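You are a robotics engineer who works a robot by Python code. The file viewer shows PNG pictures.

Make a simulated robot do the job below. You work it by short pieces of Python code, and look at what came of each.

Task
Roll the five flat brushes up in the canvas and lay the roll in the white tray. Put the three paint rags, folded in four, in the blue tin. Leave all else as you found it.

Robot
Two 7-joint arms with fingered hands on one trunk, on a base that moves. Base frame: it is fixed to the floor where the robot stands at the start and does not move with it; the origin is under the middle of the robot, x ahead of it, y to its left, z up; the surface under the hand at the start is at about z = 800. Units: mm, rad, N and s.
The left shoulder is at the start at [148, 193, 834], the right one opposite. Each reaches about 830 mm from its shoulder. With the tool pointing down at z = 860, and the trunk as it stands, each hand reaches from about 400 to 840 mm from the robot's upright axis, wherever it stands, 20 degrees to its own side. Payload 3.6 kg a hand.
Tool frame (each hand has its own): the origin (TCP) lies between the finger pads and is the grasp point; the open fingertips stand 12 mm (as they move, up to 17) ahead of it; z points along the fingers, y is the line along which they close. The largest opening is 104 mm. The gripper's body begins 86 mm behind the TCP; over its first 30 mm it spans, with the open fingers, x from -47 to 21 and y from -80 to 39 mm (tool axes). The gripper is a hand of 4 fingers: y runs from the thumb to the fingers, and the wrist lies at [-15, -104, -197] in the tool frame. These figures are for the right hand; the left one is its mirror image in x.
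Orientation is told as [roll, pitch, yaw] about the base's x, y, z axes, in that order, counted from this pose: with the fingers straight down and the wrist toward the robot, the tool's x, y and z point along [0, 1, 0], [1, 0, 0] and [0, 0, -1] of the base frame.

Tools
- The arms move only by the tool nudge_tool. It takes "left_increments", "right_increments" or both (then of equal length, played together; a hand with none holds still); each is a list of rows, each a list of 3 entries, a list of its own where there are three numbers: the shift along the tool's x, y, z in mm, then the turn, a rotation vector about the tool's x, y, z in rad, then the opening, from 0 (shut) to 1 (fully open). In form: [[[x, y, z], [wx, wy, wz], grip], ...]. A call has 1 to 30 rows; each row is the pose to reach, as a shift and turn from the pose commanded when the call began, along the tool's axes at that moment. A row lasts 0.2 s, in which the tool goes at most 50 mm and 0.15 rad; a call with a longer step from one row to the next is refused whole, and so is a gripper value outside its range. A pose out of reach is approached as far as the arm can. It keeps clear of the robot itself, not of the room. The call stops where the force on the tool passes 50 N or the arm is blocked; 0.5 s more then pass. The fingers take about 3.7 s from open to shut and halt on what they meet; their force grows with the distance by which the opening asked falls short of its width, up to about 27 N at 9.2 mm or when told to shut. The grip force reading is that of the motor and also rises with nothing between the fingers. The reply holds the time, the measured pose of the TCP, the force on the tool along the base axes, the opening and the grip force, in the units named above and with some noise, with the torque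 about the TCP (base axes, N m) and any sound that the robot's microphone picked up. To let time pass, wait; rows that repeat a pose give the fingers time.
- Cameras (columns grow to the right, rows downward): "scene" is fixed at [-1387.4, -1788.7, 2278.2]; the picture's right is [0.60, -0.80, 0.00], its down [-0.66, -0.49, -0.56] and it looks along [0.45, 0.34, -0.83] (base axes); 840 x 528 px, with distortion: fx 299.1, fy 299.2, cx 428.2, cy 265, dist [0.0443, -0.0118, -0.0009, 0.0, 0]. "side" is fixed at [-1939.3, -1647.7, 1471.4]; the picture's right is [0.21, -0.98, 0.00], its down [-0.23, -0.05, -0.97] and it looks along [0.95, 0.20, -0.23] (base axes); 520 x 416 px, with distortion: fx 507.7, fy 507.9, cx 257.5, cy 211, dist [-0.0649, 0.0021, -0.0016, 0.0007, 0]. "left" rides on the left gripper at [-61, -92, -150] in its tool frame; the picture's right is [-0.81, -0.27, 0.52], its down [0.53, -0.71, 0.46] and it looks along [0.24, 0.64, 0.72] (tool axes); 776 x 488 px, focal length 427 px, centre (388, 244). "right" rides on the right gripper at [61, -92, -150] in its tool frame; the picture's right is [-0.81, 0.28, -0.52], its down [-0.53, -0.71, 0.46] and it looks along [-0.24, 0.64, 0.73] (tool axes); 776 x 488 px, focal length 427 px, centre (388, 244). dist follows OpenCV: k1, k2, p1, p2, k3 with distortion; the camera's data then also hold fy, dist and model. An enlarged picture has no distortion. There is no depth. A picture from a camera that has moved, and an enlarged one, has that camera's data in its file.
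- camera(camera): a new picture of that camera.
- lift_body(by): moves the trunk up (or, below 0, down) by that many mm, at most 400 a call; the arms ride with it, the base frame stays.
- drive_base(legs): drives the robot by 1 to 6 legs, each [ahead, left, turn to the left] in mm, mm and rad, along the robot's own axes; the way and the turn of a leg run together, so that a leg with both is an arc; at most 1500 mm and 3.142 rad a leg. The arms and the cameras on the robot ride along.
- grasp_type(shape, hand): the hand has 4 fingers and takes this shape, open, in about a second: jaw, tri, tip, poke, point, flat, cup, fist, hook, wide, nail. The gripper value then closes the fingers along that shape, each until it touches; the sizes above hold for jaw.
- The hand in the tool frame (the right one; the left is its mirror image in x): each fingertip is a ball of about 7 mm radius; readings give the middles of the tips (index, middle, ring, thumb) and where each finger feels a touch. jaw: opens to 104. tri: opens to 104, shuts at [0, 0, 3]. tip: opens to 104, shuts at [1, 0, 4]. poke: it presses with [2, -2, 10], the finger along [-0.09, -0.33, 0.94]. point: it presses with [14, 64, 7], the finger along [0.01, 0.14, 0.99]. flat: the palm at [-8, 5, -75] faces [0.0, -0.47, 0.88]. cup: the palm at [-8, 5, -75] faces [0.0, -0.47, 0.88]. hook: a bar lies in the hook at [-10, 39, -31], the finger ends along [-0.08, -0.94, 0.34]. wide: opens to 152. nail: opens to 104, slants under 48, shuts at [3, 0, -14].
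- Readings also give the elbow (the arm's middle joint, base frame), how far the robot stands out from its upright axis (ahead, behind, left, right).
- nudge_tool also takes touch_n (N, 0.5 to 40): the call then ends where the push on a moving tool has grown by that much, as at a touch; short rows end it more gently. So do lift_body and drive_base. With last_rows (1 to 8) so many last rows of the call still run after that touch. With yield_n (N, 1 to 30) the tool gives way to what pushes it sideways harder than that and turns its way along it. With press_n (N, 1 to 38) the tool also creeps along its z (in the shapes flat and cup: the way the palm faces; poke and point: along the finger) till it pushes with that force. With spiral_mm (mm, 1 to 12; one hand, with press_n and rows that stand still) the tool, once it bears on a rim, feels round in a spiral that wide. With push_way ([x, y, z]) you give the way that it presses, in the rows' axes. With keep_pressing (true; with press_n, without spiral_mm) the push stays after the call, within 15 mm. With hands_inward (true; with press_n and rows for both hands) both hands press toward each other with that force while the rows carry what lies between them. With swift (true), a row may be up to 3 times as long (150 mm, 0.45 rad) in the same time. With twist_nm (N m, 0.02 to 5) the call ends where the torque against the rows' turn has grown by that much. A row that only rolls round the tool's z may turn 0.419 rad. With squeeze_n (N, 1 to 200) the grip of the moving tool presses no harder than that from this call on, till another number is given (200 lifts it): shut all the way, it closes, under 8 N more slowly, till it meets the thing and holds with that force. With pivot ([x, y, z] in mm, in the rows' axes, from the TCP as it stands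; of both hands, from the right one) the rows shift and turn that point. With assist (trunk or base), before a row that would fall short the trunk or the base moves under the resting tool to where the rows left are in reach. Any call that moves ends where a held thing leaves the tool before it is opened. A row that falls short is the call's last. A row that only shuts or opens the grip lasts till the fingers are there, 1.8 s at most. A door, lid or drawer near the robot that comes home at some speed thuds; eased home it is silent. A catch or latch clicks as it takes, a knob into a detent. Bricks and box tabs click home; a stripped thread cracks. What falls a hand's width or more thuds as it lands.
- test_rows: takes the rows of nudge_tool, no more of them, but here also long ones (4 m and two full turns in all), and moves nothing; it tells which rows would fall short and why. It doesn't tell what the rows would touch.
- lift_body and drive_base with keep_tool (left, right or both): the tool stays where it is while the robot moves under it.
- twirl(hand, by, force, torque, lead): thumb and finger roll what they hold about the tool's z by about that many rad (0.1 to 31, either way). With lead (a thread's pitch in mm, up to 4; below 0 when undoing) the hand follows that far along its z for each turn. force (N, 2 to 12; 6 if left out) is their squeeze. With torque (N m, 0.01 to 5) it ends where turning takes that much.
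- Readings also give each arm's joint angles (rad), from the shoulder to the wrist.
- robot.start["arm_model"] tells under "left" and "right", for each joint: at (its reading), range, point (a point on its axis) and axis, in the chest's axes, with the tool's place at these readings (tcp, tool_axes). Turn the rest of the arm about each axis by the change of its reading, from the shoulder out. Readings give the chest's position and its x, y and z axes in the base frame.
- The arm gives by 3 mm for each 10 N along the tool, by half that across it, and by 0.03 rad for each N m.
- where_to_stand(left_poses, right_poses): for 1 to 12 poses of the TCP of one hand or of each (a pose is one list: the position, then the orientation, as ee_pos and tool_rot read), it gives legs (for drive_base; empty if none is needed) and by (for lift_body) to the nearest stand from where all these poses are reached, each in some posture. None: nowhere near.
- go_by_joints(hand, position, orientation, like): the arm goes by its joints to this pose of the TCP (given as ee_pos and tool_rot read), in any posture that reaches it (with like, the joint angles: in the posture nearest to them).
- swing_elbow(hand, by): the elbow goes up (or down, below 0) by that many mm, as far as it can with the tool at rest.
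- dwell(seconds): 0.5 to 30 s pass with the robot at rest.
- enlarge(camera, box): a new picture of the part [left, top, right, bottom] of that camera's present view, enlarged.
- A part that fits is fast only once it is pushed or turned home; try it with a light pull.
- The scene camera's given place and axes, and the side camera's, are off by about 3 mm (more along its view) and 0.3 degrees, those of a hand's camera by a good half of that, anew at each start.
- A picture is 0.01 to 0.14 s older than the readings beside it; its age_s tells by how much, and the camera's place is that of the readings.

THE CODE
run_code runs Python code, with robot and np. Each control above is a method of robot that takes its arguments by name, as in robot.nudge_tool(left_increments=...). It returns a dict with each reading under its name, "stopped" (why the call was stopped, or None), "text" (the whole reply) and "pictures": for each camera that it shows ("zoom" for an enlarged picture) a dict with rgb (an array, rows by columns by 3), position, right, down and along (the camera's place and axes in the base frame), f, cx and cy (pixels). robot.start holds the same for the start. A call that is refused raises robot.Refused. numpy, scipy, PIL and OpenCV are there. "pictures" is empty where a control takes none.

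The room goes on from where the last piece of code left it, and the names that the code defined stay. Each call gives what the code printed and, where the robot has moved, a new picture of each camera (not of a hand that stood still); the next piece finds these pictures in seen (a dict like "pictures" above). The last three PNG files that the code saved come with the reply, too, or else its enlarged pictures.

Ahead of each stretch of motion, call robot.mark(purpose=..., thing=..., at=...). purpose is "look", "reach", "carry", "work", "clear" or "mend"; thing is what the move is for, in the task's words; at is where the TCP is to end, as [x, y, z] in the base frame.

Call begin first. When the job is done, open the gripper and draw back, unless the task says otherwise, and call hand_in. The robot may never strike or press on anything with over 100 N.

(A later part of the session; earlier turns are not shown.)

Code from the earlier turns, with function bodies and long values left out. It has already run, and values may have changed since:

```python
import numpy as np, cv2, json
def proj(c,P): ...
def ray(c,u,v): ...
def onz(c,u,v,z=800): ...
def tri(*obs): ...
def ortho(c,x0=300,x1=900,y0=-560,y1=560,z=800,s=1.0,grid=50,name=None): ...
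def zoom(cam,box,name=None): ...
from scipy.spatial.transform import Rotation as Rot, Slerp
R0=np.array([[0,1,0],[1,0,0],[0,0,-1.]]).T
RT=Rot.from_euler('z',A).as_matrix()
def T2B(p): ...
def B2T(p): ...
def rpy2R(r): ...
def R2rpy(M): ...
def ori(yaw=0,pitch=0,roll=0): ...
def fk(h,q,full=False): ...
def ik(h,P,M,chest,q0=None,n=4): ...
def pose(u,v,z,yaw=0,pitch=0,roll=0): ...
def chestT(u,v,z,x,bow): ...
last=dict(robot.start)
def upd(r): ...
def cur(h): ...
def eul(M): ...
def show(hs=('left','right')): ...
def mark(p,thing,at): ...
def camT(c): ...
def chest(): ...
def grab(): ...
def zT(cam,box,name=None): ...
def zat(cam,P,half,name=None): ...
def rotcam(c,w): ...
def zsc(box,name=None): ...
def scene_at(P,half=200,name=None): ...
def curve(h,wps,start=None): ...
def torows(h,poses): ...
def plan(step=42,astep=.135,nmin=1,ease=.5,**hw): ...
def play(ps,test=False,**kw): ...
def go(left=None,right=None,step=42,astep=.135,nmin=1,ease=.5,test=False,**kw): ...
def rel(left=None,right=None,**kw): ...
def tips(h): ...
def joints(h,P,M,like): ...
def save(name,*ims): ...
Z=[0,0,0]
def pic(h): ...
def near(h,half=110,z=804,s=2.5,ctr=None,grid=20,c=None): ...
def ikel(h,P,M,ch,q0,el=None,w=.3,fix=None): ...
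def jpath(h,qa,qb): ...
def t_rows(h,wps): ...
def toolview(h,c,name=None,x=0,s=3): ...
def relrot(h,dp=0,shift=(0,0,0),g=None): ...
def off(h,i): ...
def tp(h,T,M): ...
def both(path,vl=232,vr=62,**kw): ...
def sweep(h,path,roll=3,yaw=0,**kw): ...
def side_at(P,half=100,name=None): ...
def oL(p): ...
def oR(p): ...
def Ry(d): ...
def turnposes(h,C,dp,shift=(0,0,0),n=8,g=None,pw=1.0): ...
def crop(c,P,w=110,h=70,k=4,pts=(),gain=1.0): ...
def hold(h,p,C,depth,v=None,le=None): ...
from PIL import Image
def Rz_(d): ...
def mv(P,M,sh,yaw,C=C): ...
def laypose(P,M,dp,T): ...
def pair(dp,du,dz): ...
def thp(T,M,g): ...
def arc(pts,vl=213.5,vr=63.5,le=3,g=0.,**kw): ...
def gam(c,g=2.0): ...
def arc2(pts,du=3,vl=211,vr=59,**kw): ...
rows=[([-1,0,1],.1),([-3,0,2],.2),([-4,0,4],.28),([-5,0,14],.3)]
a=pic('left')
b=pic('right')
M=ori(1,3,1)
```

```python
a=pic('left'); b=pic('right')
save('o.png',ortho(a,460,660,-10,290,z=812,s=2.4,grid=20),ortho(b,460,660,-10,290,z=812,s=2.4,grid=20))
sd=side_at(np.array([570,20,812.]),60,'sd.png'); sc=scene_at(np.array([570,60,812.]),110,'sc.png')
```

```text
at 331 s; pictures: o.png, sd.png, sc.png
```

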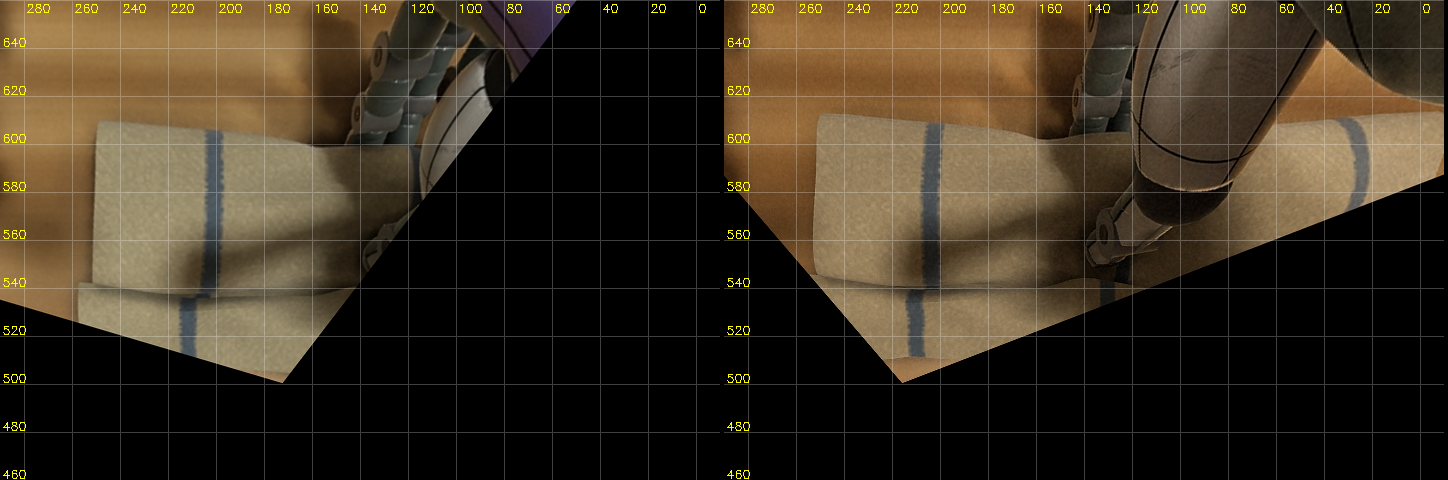

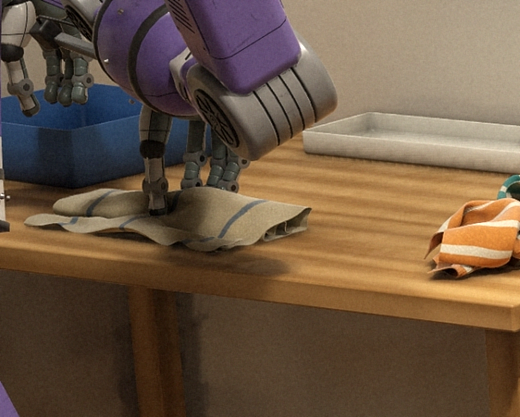

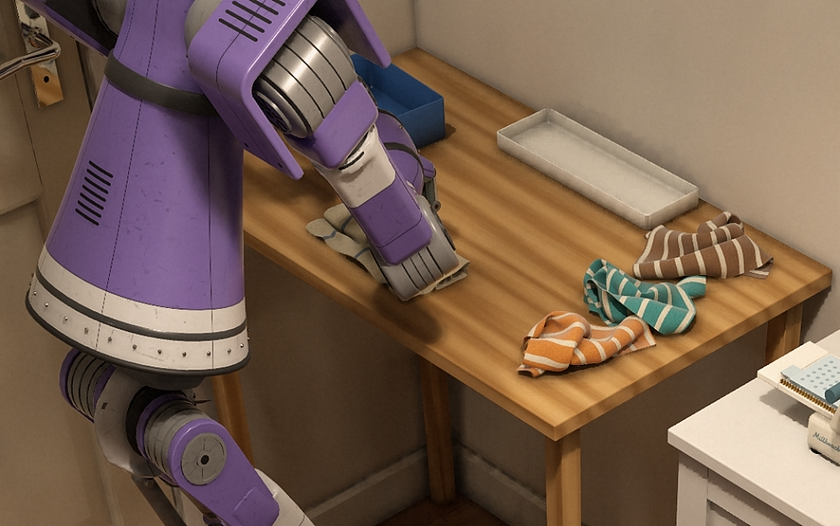

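```python
M=ori(1,2,1)
mark('mend','end of the canvas',[556,134,815])
def gp(uf,g,z,M=M,v=134): 
    "pose with the fingertip centres at uf"
    return (np.array([uf-(7+52*g),v,z],float),M,g)
play({'right':[gp(611,.42,818),gp(613,.5,818),gp(615,.58,816.5),gp(616,.66,815.5),gp(616,.74,815),gp(616,.82,814.6),gp(616,.9,814.6),gp(616,.98,814.6),gp(616,1,814.6),gp(616,1,814.6)]})
show(['right']); print(tips('right'))
a=pic('left'); b=pic('right')
save('o.png',ortho(a,450,650,-10,290,z=810,s=2.4,grid=20),ortho(b,450,650,-10,290,z=810,s=2.4,grid=20))
sd=side_at(np.array([550,100,812.]),130,'sd.png')
```

```text
right P [557.3 134.2 811.8] ypr [1.  1.6 0.9] F [0.3 0.2 0.1] w 101.2 ff 0.1 elb [ 368.  -156.6  967. ] q [0.76, 0.02, -1.21, 1.7, -0.18, -1.59, 1.2]
right joints allow a turn about the tool's z of: [0.873, -3.316]
[[613.9 141.2 807.2]
 [627.  124.8 808.7]
 [617.7 107.5 809.1]
 [498.1 133.  811.7]]
at 334 s; pictures: scene, right, side, o.png, sd.png
```

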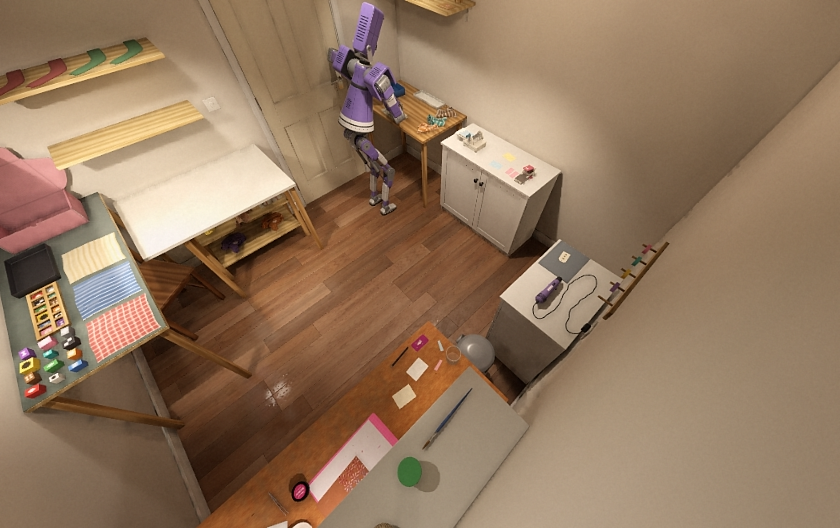

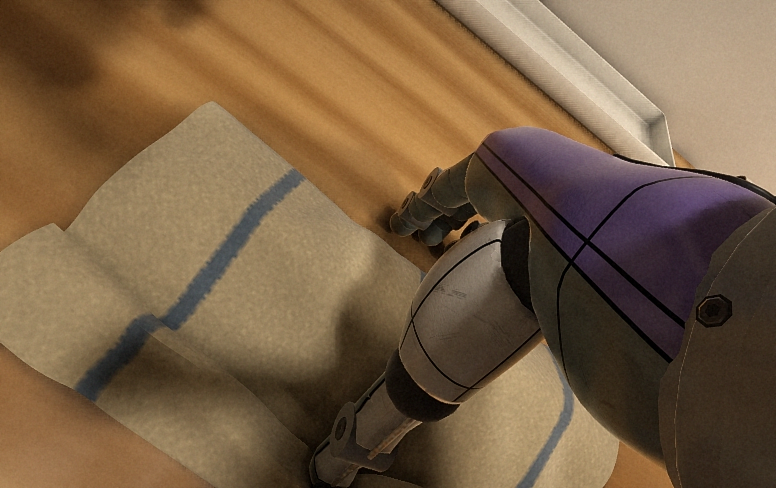

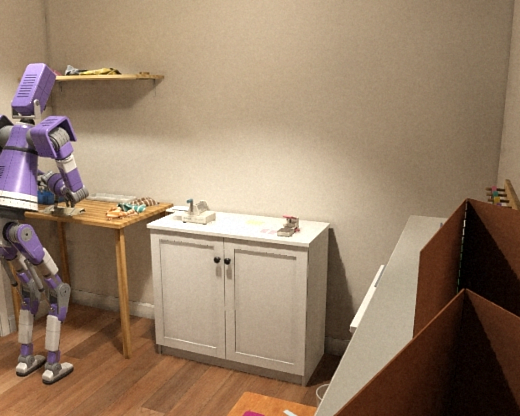

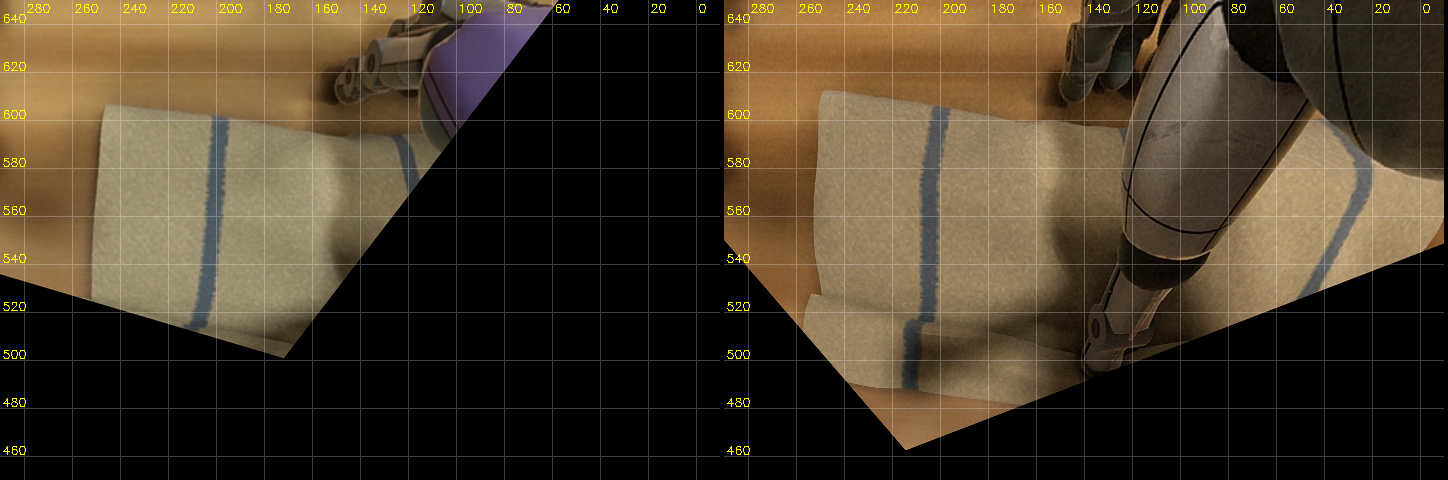

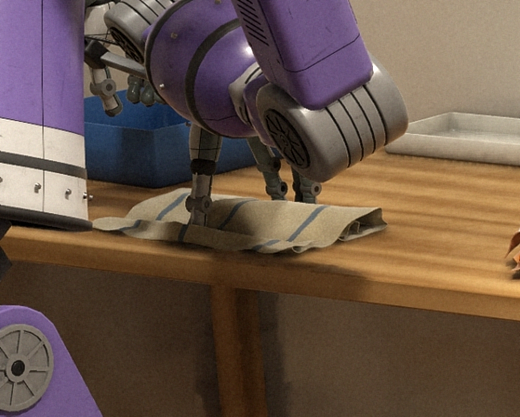

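```python
M=ori(0,1.2,1)
mark('work','the roll',[566,134,812.3])
play({'right':[gp(614,.95,815,M),gp(613,.87,817,M),gp(612,.79,817,M),gp(611,.74,815,M),gp(611,.73,812.6,M),gp(611,.73,812.4,M)]})
print(B2T(last['right_force']),tips('right'))
r=rel(right=[([1,0,0],.62),([2,0,0],.52),([2,0,0],.42),([2,0,0],0),([2,0,0],0)],squeeze_n=12)
show(['right']); print(tips('right'))
sd=side_at(np.array([560,100,812.]),130,'sd.png')
```

```text
[0.4 0.3 1. ] [[611.4 140.  808.5]
 [611.7 122.4 807.7]
 [611.  106.8 811.2]
 [518.8 133.5 810.5]]
right P [567.7 133.8 814.1] ypr [0.1 1.4 0.9] F [1.2 0.  3.5] w 46.5 ff 12.0 elb [ 371.6 -154.   969. ] q [0.77, 0.01, -1.19, 1.68, -0.17, -1.59, 1.19]
left_mean force: [0.06, -0.25, 0.08] | right_mean force: [0.91, -0.03, 3.09] | right_touch: [[6.7, 24.2, 4.7], [-11.3, 23.1, 5.3], -, [1.3, -26.7, 5.1]] | right joints allow a turn about the tool's z of: [0.873, -3.142]
[[597.7 139.4 808.7]
 [597.6 122.6 809.1]
 [595.4 106.6 811.9]
 [535.6 134.8 811.8]]
at 338 s; pictures: scene, right, side, sd.png
```

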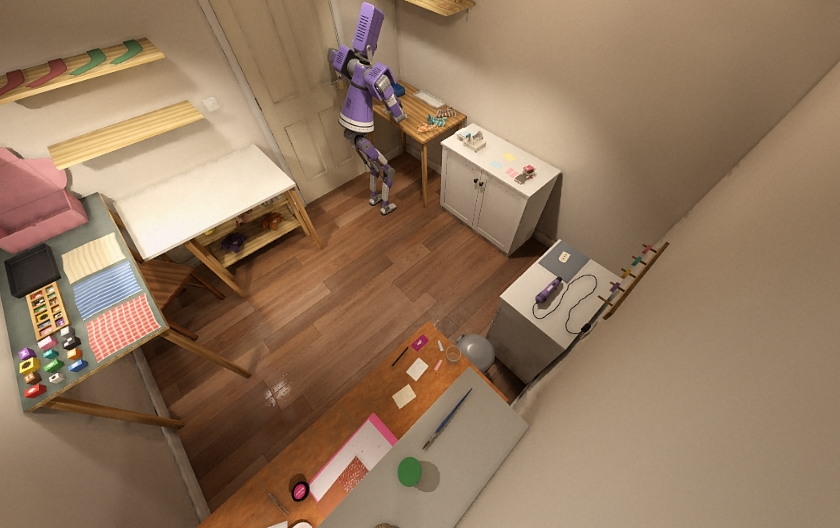

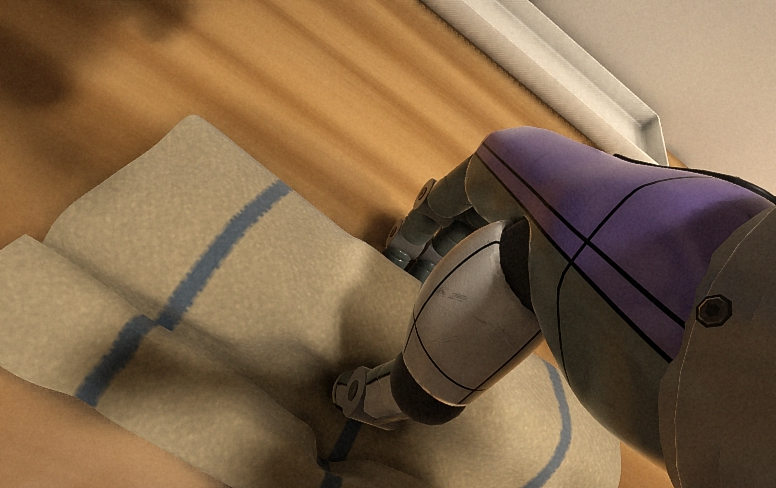

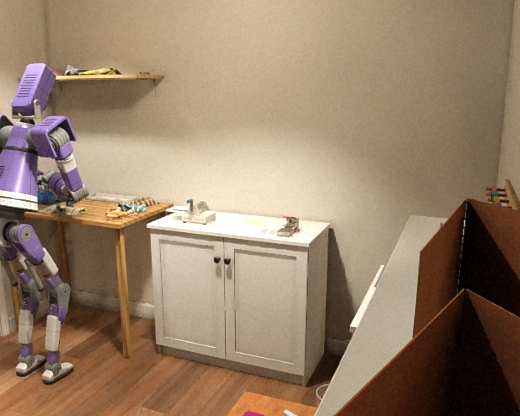

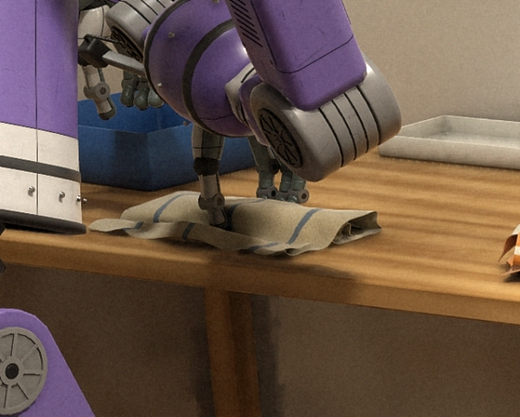

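```python
mark('carry','the roll',cur('right')[0]+[0,0,20])
r=rel(right=[([0,0,3],0),([0,0,7],0),([0,0,12],0),([0,0,17],0),([0,0,21],0)])
show(['right']); print(tips('right'))
sd=side_at(np.array([560,100,822.]),130,'sd.png')
```

```text
right P [567.6 133.3 833.3] ypr [0.  1.4 0.9] F [ 0.3  0.4 -0.4] w 24.6 ff 4.6 elb [ 378.6 -153.7  973. ] q [0.79, 0.01, -1.19, 1.73, -0.15, -1.65, 1.18]
right_touch: [[6.2, 11.0, 6.6], -, -, -] | right joints allow a turn about the tool's z of: [0.873, -3.316]
[[583.2 139.3 830. ]
 [586.8 121.8 829.4]
 [589.9 106.5 832.6]
 [551.8 133.7 831.6]]
at 340 s; pictures: scene, right, side, sd.png
```

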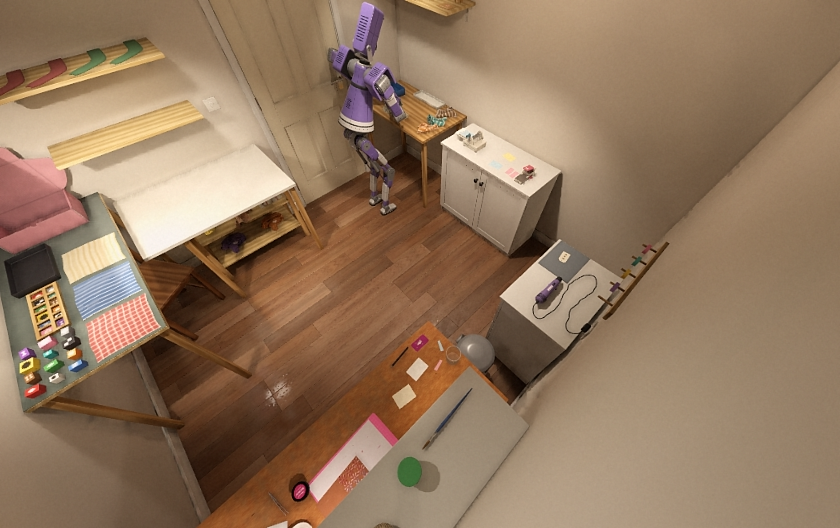

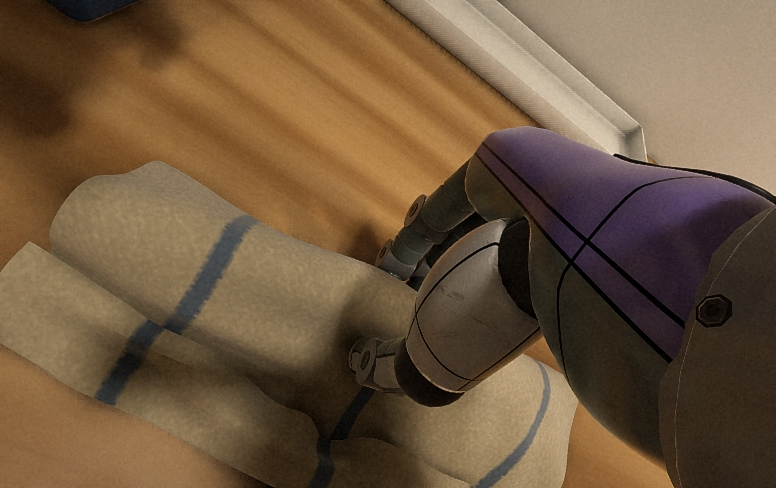

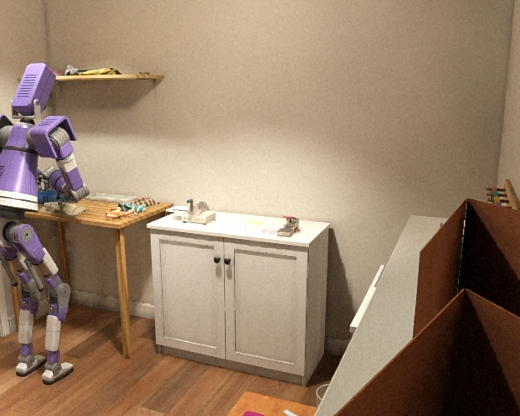

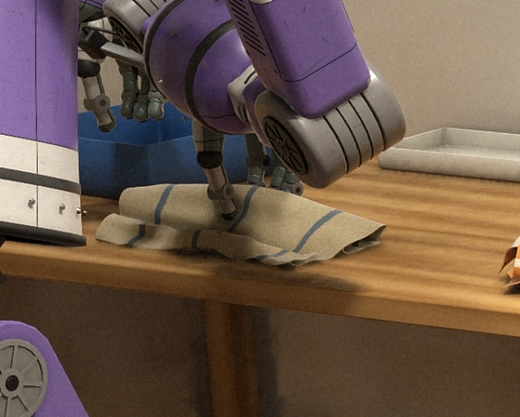

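```python
r=upd(robot.dwell(seconds=0.5))
show(['right']); print(tips('right'))
a=pic('left'); b=pic('right')
Image.fromarray(a['rgb']).save('l.png')
sd=side_at(np.array([560,100,822.]),130,'sd.png'); sc=scene_at(np.array([570,130,812.]),150,'sc.png')
```

```text
right P [567.7 133.4 833.4] ypr [0.  1.4 0.9] F [ 0.4  0.5 -0.4] w 21.4 ff 5.2 elb [ 378.6 -153.7  973. ] q [0.79, 0.01, -1.19, 1.73, -0.15, -1.65, 1.18]
left_mean force: [0.05, -0.21, 0.03] | right_mean force: [0.47, 0.21, -0.39] | right_touch: [[6.2, 9.8, 7.4], -, -, -]
[[583.  139.  829.2]
 [585.1 121.2 829.3]
 [590.  106.6 832.7]
 [551.  133.4 831.8]]
at 340 s; pictures: scene, side, l.png, sd.png, sc.png
```

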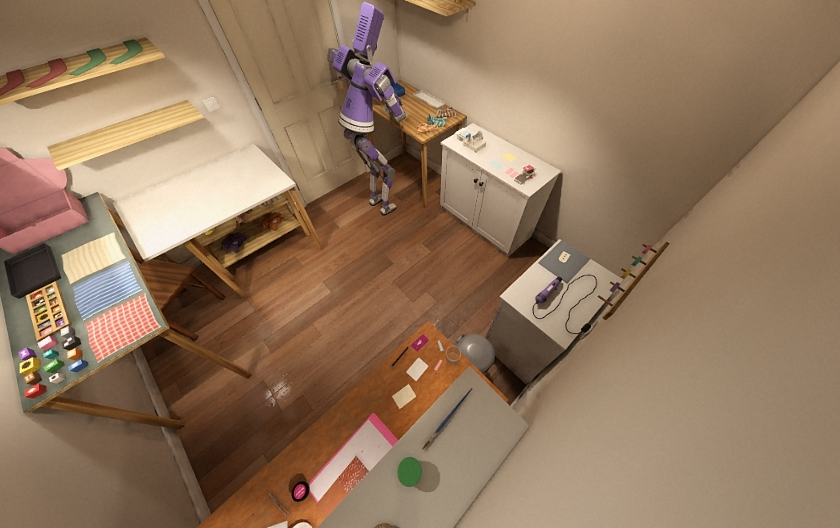

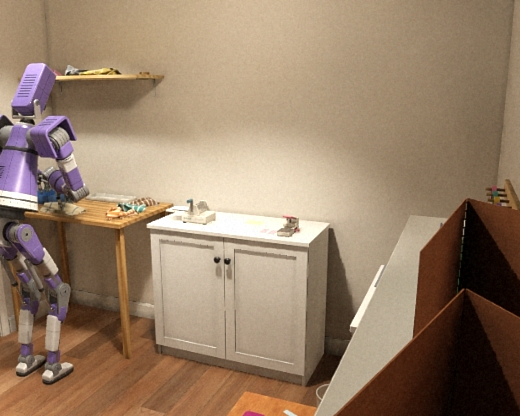

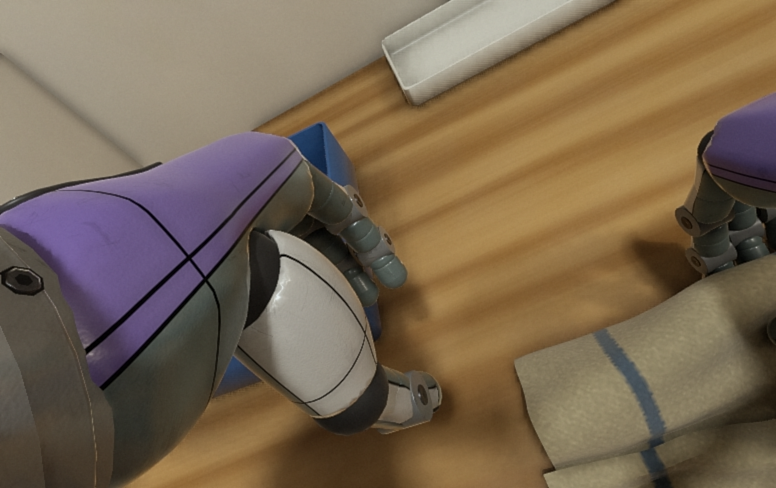

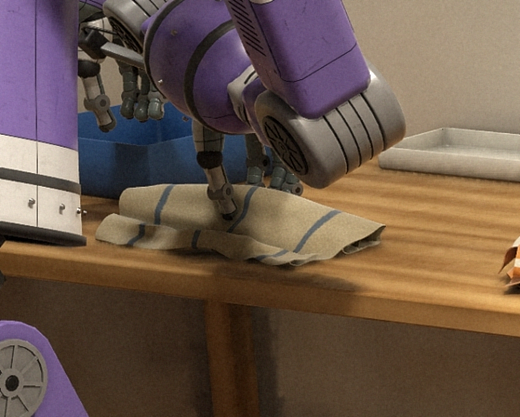

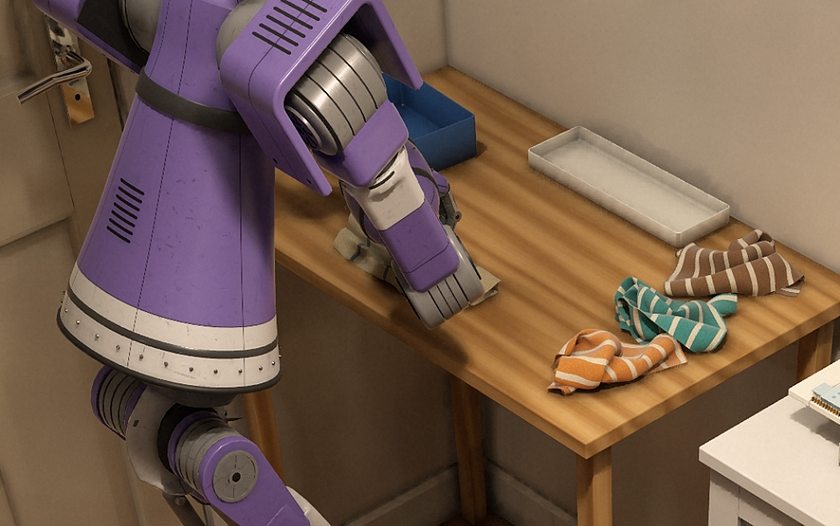

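```python
mark('mend','the roll',cur('right')[0]+[0,0,-17])
r=rel(right=[([1,0,-4],0),([3,0,-9],0),([5,0,-13],0),([6,0,-16],0),([6,0,-16],.3),([6,0,-16],.42),([6,0,-15],.52),([6,0,-8],.58),([6,0,8],.6)])
mark('reach','ends of the roll',[570,15,860])
go([(np.array([575,250,862.]),ori(0,-4,-3),.62)],[(np.array([574,100,866.]),ori(0,-2,2),.62),(np.array([570,15,862.]),ori(0,-4,3),.62)],step=26)
show()
a=pic('left'); b=pic('right')
save('o.png',ortho(a,460,660,-30,290,z=812,s=2.3,grid=20),ortho(b,460,660,-30,290,z=812,s=2.3,grid=20))
sd=side_at(np.array([560,100,822.]),130,'sd.png')
```

```text
left P [575.7 249.5 862.1] ypr [ 0.1 -4.6 -3. ] F [ 0.1 -0.1 -0.4] w 63.3 ff 0.1 elb [ 307.  497. 1159.] q [0.99, 1.28, -1.35, 2.27, 0.16, -0.95, 1.45]
right P [569.7  15.1 861.7] ypr [-0.4 -4.3  3.2] F [ 0.5 -0.1  0. ] w 65.7 ff 0.1 elb [ 354.8 -273.9  977. ] q [0.72, 0.39, -1.1, 2.14, -0.13, -1.6, 1.17]
left joints allow a turn about the tool's z of: [0.524, -1.745] | right joints allow a turn about the tool's z of: [1.047, -4.712]
at 345 s; pictures: scene, right, left, side, o.png, sd.png
```

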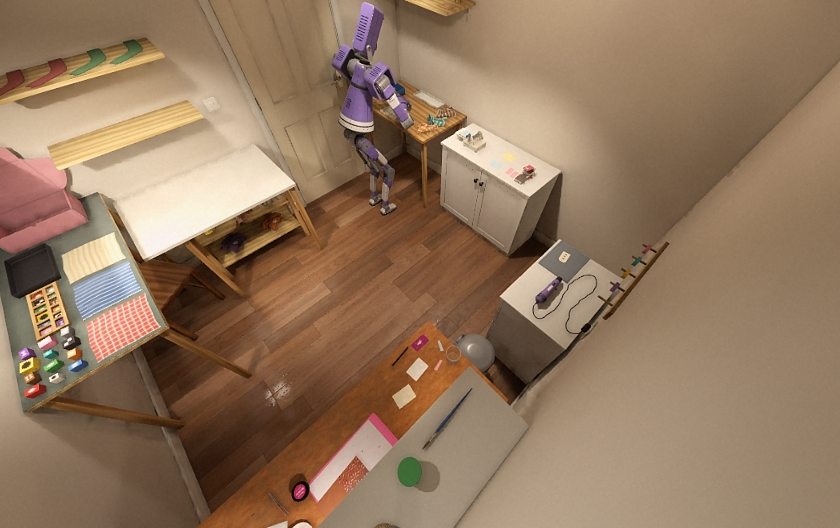

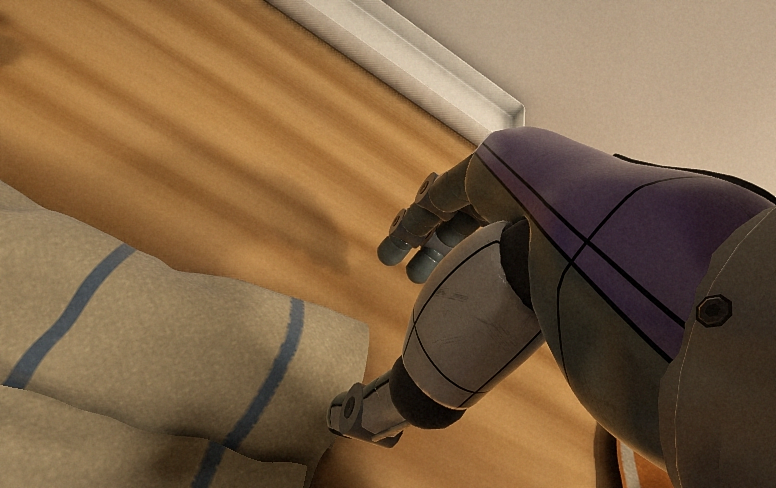

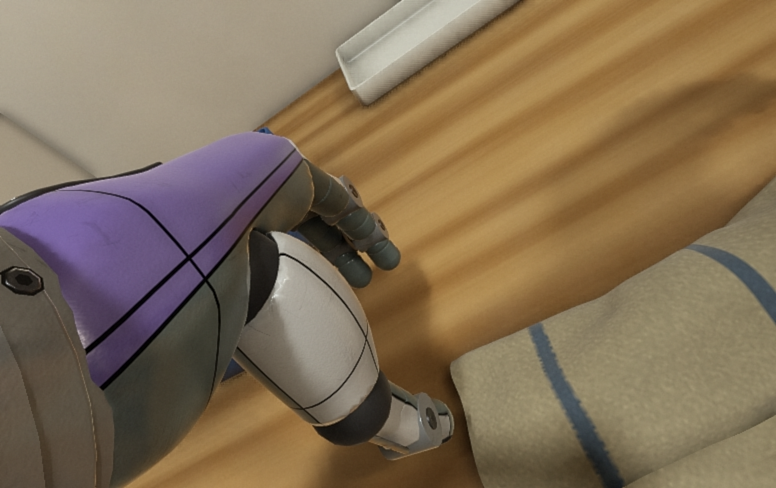

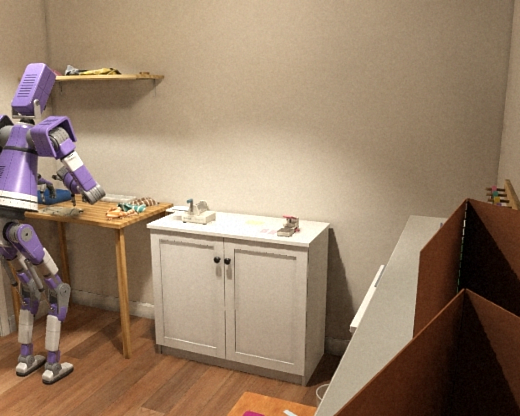

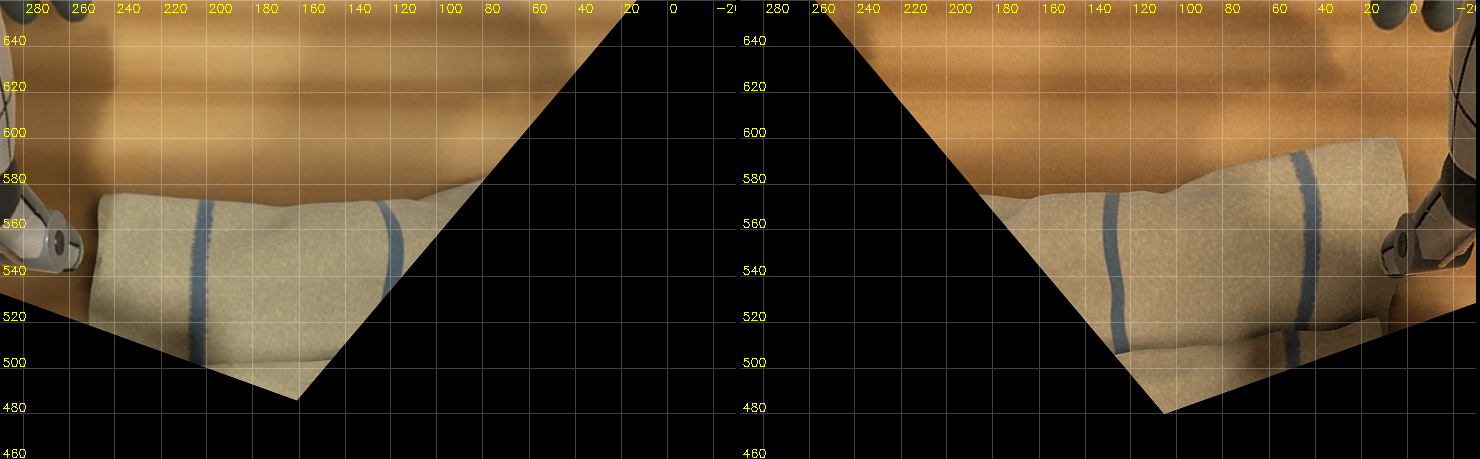

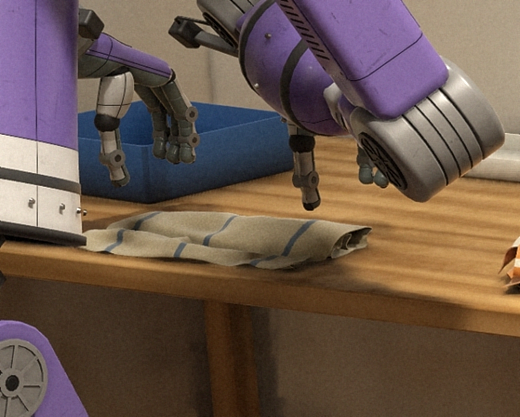

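```python
sd=side_at(np.array([560,5,812.]),40,'sd.png'); sc=scene_at(np.array([545,100,812.]),110,'sc.png')
im=sd['rgb']; print(im.shape)
uv=proj(sd,np.array([560,5,812.]))[0]; print(uv)
Image.fromarray(crop(sd,[560,5,812.],w=70,h=40,k=8,gain=1.5)).save('c.png')
```

```text
(417, 520, 3)
[267.2 220.3]
at 345 s; pictures: sd.png, sc.png, c.png
```

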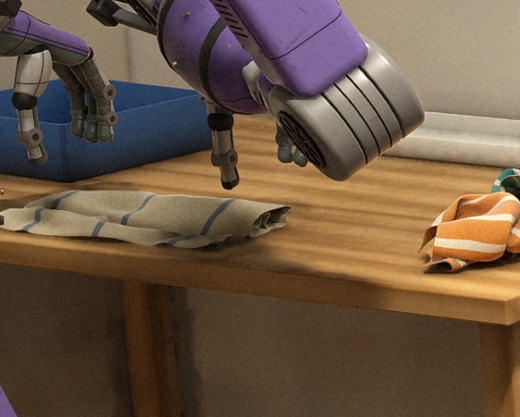

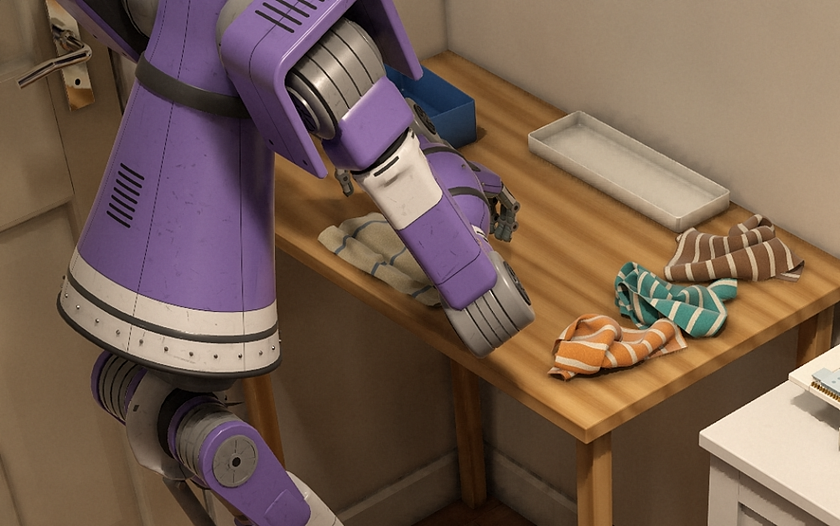

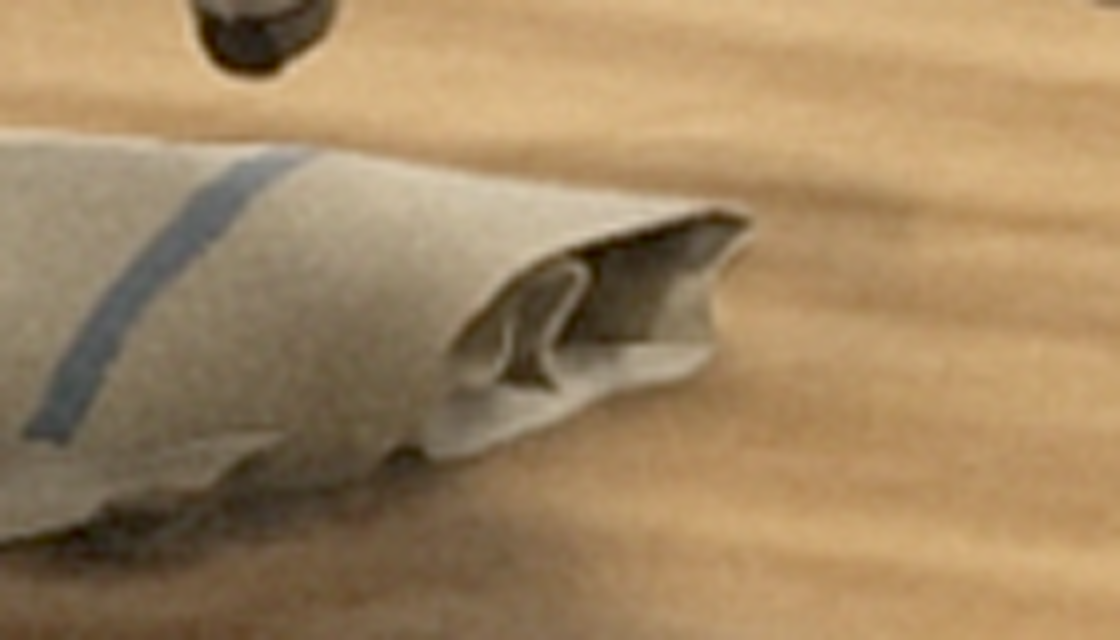

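```python
def bpose(P,M):
    Mb=RT@M; rot=Rot.from_matrix(Mb@R0.T).as_euler('xyz'); return [float(x) for x in T2B(np.array(P,float))]+[float(x) for x in rot]
print(bpose(*cur('left')),last['left_ee_pos'],last['left_tool_rot'])
LP=[bpose([900,178,820],ori(0,-4,-3)),bpose([950,178,895],ori(0,-24,-3))]
RP=[bpose([900,-36,820],ori(0,-4,3)),bpose([950,-36,895],ori(0,-24,3))]
r=robot.where_to_stand(left_poses=LP,right_poses=RP); print(r['text'])
print(B2T(np.array(list(last['robot x, y, heading'][:2])+[0])),last['stands out'],last['trunk travel left (down, up)'])
go([(np.array([950,178,895.]),ori(0,-24,-3),.6),(np.array([900,178,860.]),ori(0,-4,-3),.6)],[(np.array([950,-36,895.]),ori(0,-24,3),.6),(np.array([900,-36,860.]),ori(0,-4,3),.6)],test=True)
```

```text
[611.1, 142.4, 862.1, -0.05199999999999999, -0.08000000000000007, -0.17799999999999996] [611.1, 142.4, 862.1] [-0.052, -0.08, -0.178]
legs: [[75.0, 0.0, 0.0]]
by: -100.0
[187.9  15.1   0. ] [460.0, 260.0, 550.0, 360.0] [-475.0, 61.0]
20 rows: every row is in reach
left fingertips at the last pose, as now bent (base frame): [[954.0, 0.0, 857.0], [957.0, 17.0, 856.0], [961.0, 33.0, 859.0], [877.0, 20.0, 852.0]]
right fingertips at the last pose, as now bent (base frame): [[919.0, -196.0, 858.0], [916.0, -213.0, 858.0], [913.0, -229.0, 861.0], [840.0, -188.0, 854.0]]
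at 345 s; pictures: scene, side
```

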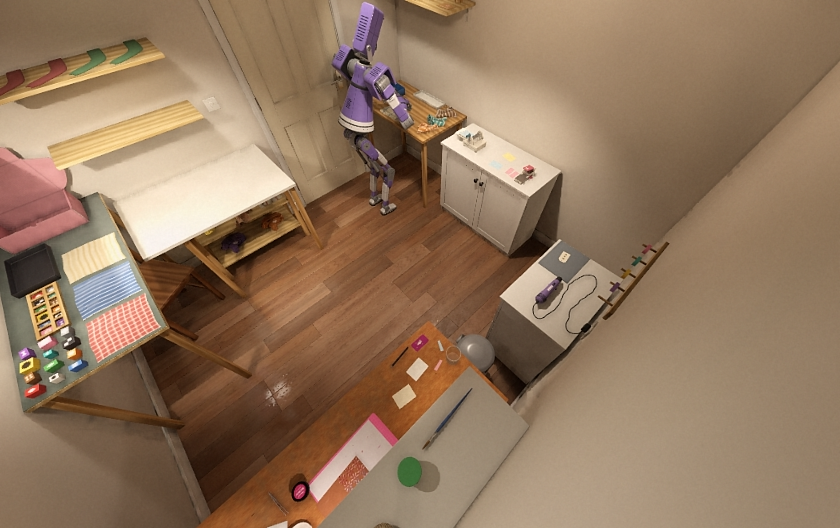

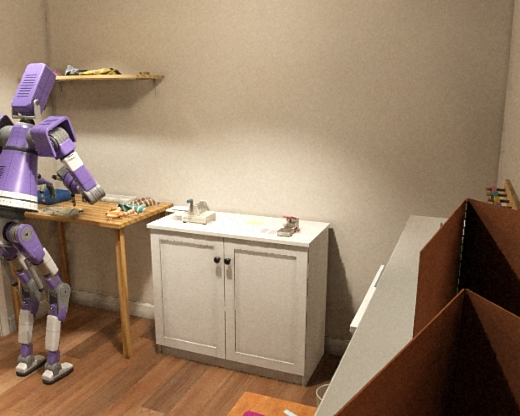

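```python
ML_=ori(2,1,-2); MR_=ori(2,1,2)
mark('reach','ends of the roll',[570,21,812.5])
go([(np.array([550,237,842.]),ML_,.64),(np.array([549,236,813.]),ML_,.64)],[(np.array([571,20,842.]),MR_,.67),(np.array([571,21,813.]),MR_,.67)],step=14)
print(B2T(last['left_force']),B2T(last['right_force']))
mark('work','ends of the roll',[570,21,812.5])
r=rel(left=[(Z,0)]*2,right=[(Z,0)]*2,squeeze_n=22,press_n=2.5)
show(); print(tips('left'),tips('right'))
sd=side_at(np.array([560,100,822.]),130,'sd.png')
```

```text
[ 0.1 -0.3  1.1] [0.1 0.2 0.7]
left P [547.7 236.4 813.9] ypr [ 1.9  1.1 -2. ] F [-0.2 -0.5  2.1] w 0.0 ff 21.5 elb [ 317.4  484.6 1133. ] q [0.95, 1.18, -1.43, 2.2, 0.14, -1.02, 1.49]
right P [570.3  20.5 813.8] ypr [2.3 1.1 1.9] F [-0.2 -0.   2.1] w 0.0 ff 22.2 elb [ 352.5 -267.2  974. ] q [0.71, 0.37, -1.1, 1.98, -0.05, -1.49, 1.13]
left_mean force: [-0.38, -0.5, 1.71] | right_mean force: [-0.11, 0.04, 2.47] | left joints allow a turn about the tool's z of: [0.698, -1.745] | right joints allow a turn about the tool's z of: [1.222, -4.363]
[[551.  229.7 810.5]
 [548.8 249.7 808.8]
 [546.8 265.1 812.4]
 [537.9 236.9 809.7]] [[573.5  28.9 808. ]
 [569.    7.7 809.9]
 [571.6  -6.4 813.2]
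 [562.2  20.1 810.2]]
at 351 s; pictures: scene, right, left, side, sd.png
```

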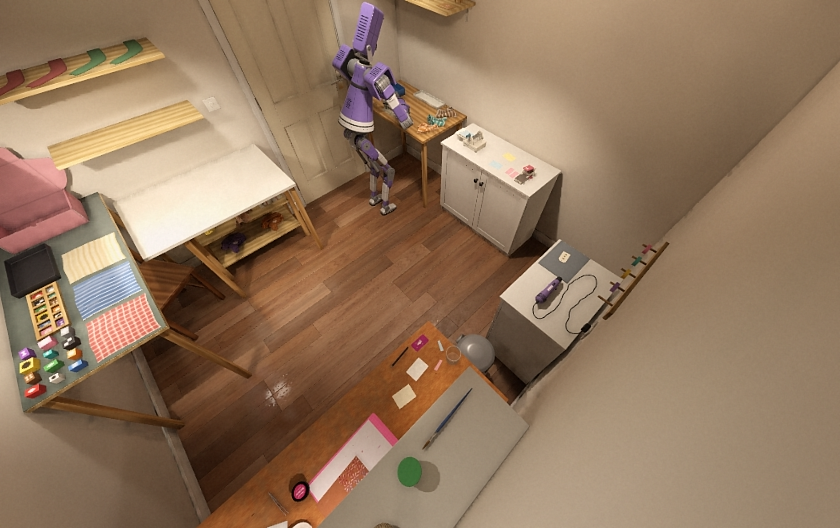

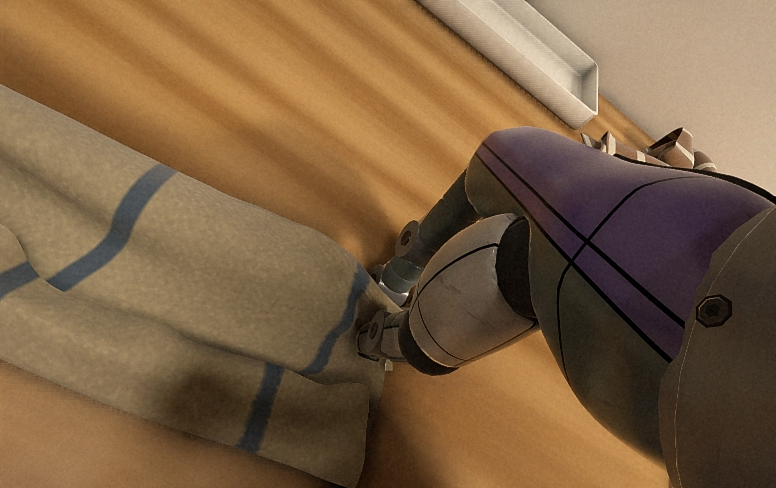

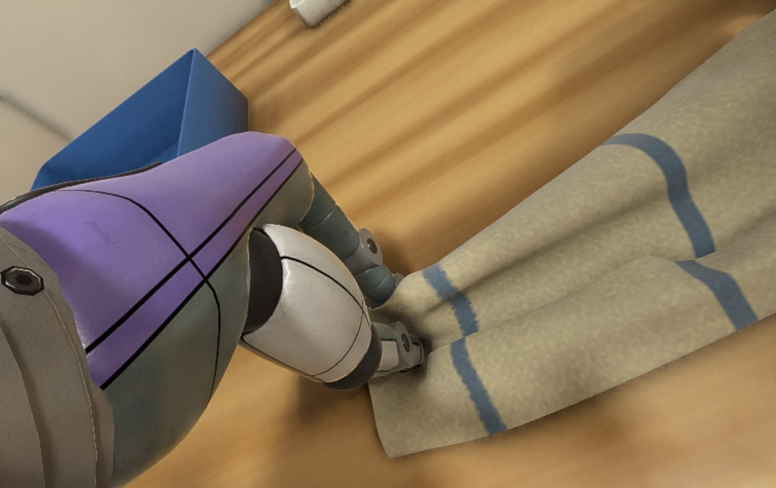

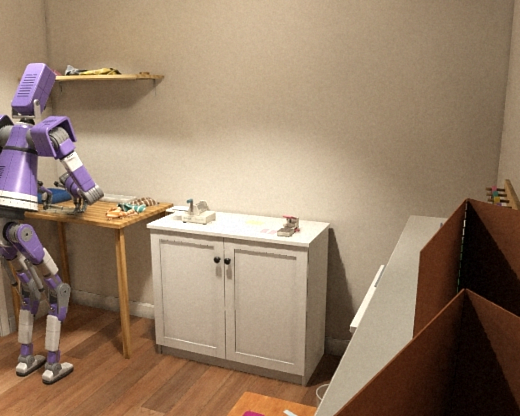

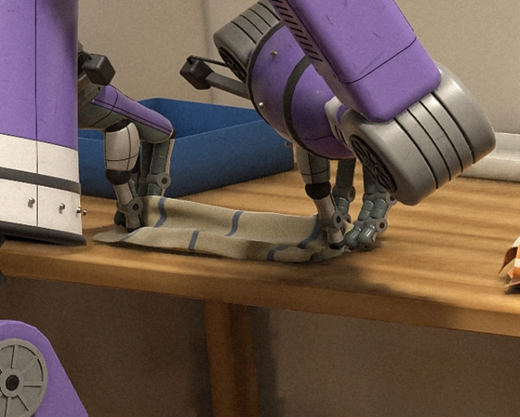

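```python
mark('carry','the roll',cur('right')[0]+[0,0,34])
zs=(3,8,14,21,28,34)
r=rel(left=[([z*.5,-z*.03,z],0) for z in zs],right=[([z*.1,z*.03,z],0) for z in zs])
show()
sd=side_at(np.array([560,100,822.]),130,'sd.png'); sc=scene_at(np.array([560,120,812.]),130,'sc.png')
```

```text
left P [565.6 235.  847.2] ypr [ 1.9  1.1 -2. ] F [-0.  -0.3 -0.1] w 0.0 ff 21.5 elb [ 324.1  486.8 1144. ] q [1.03, 1.2, -1.38, 2.25, 0.27, -1.07, 1.41]
right P [573.6  21.6 847.4] ypr [2.4 1.1 1.9] F [ 0.2  0.1 -0.4] w 0.0 ff 22.3 elb [ 362.8 -262.3  978. ] q [0.74, 0.35, -1.07, 2.05, -0.01, -1.59, 1.09]
left joints allow a turn about the tool's z of: [0.698, -1.745] | right joints allow a turn about the tool's z of: [1.047, -4.363]
at 353 s; pictures: scene, right, left, side, sd.png, sc.png
```

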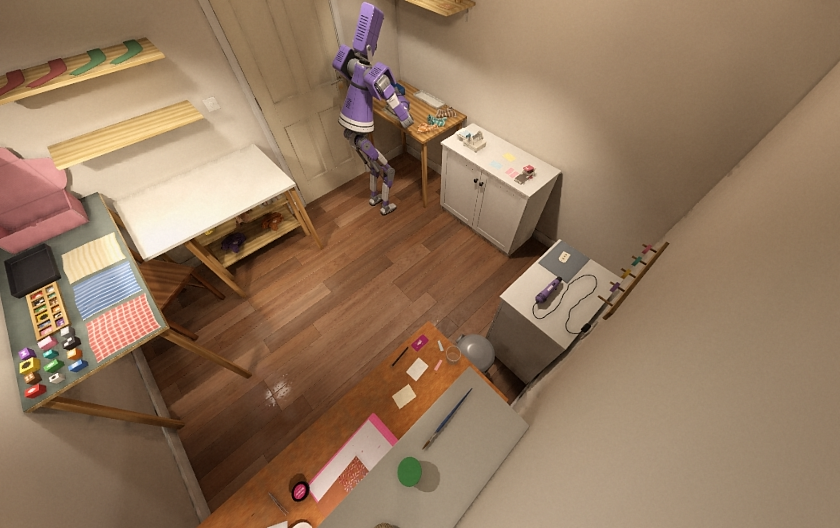

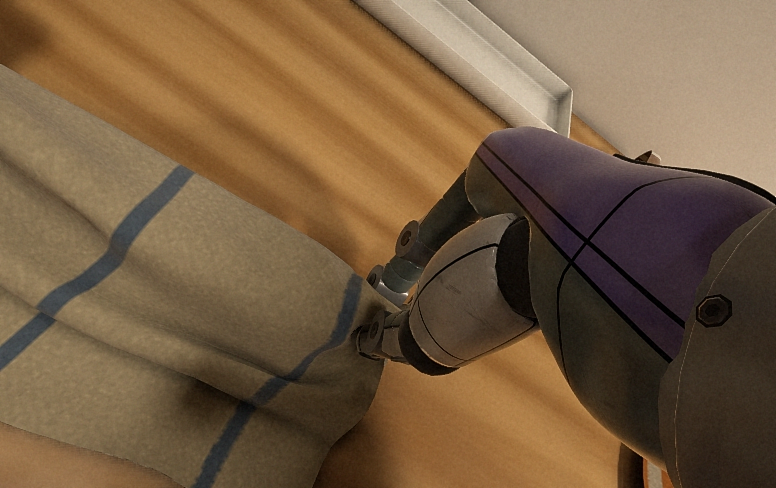

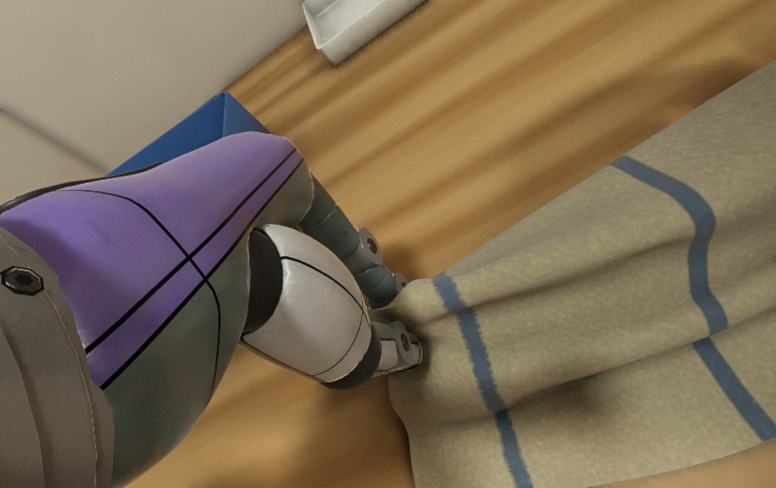

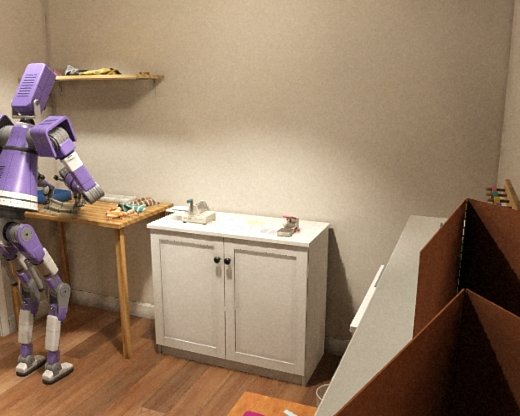

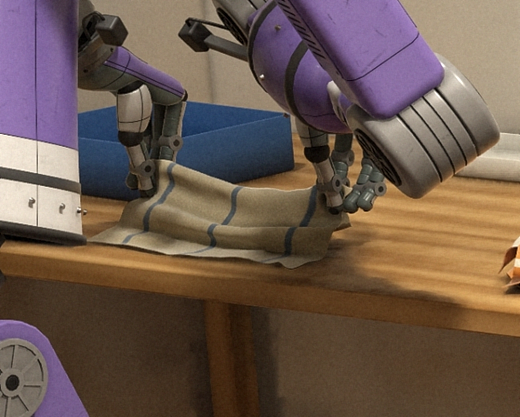

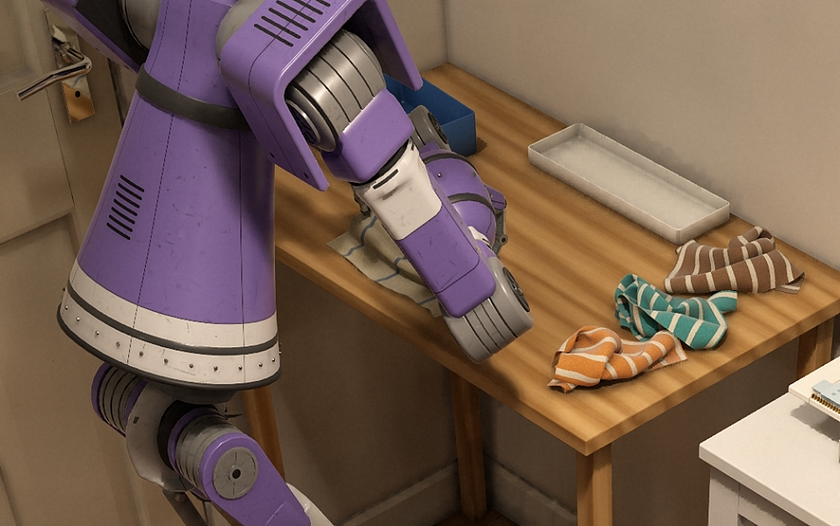

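```python
mark('carry','the roll',cur('right')[0]+[10,0,50])
zs=(6,15,26,37,45,50)
r=rel(left=[([z*.32,0,z],0) for z in zs],right=[([z*.2,0,z],0) for z in zs])
r=upd(robot.dwell(seconds=0.5))
show()
sd=side_at(np.array([570,100,850.]),130,'sd.png'); sc=scene_at(np.array([560,120,812.]),130,'sc.png')
```

```text
left P [581.2 235.1 896.8] ypr [ 1.9  1.1 -2. ] F [-0.2 -0.7 -0.4] w 0.0 ff 21.9 elb [ 328.3  491.7 1162. ] q [1.13, 1.23, -1.31, 2.31, 0.45, -1.14, 1.33]
right P [584.1  21.4 897.3] ypr [2.3 1.1 1.9] F [ 0.2  0.1 -0.7] w 0.0 ff 21.6 elb [ 386.9 -254.9  987. ] q [0.82, 0.33, -1.01, 2.13, 0.07, -1.74, 1.05]
left_mean force: [-0.13, -0.38, -0.43] | right_mean force: [0.31, 0.23, -0.44]
at 356 s; pictures: scene, right, left, side, sd.png, sc.png
```

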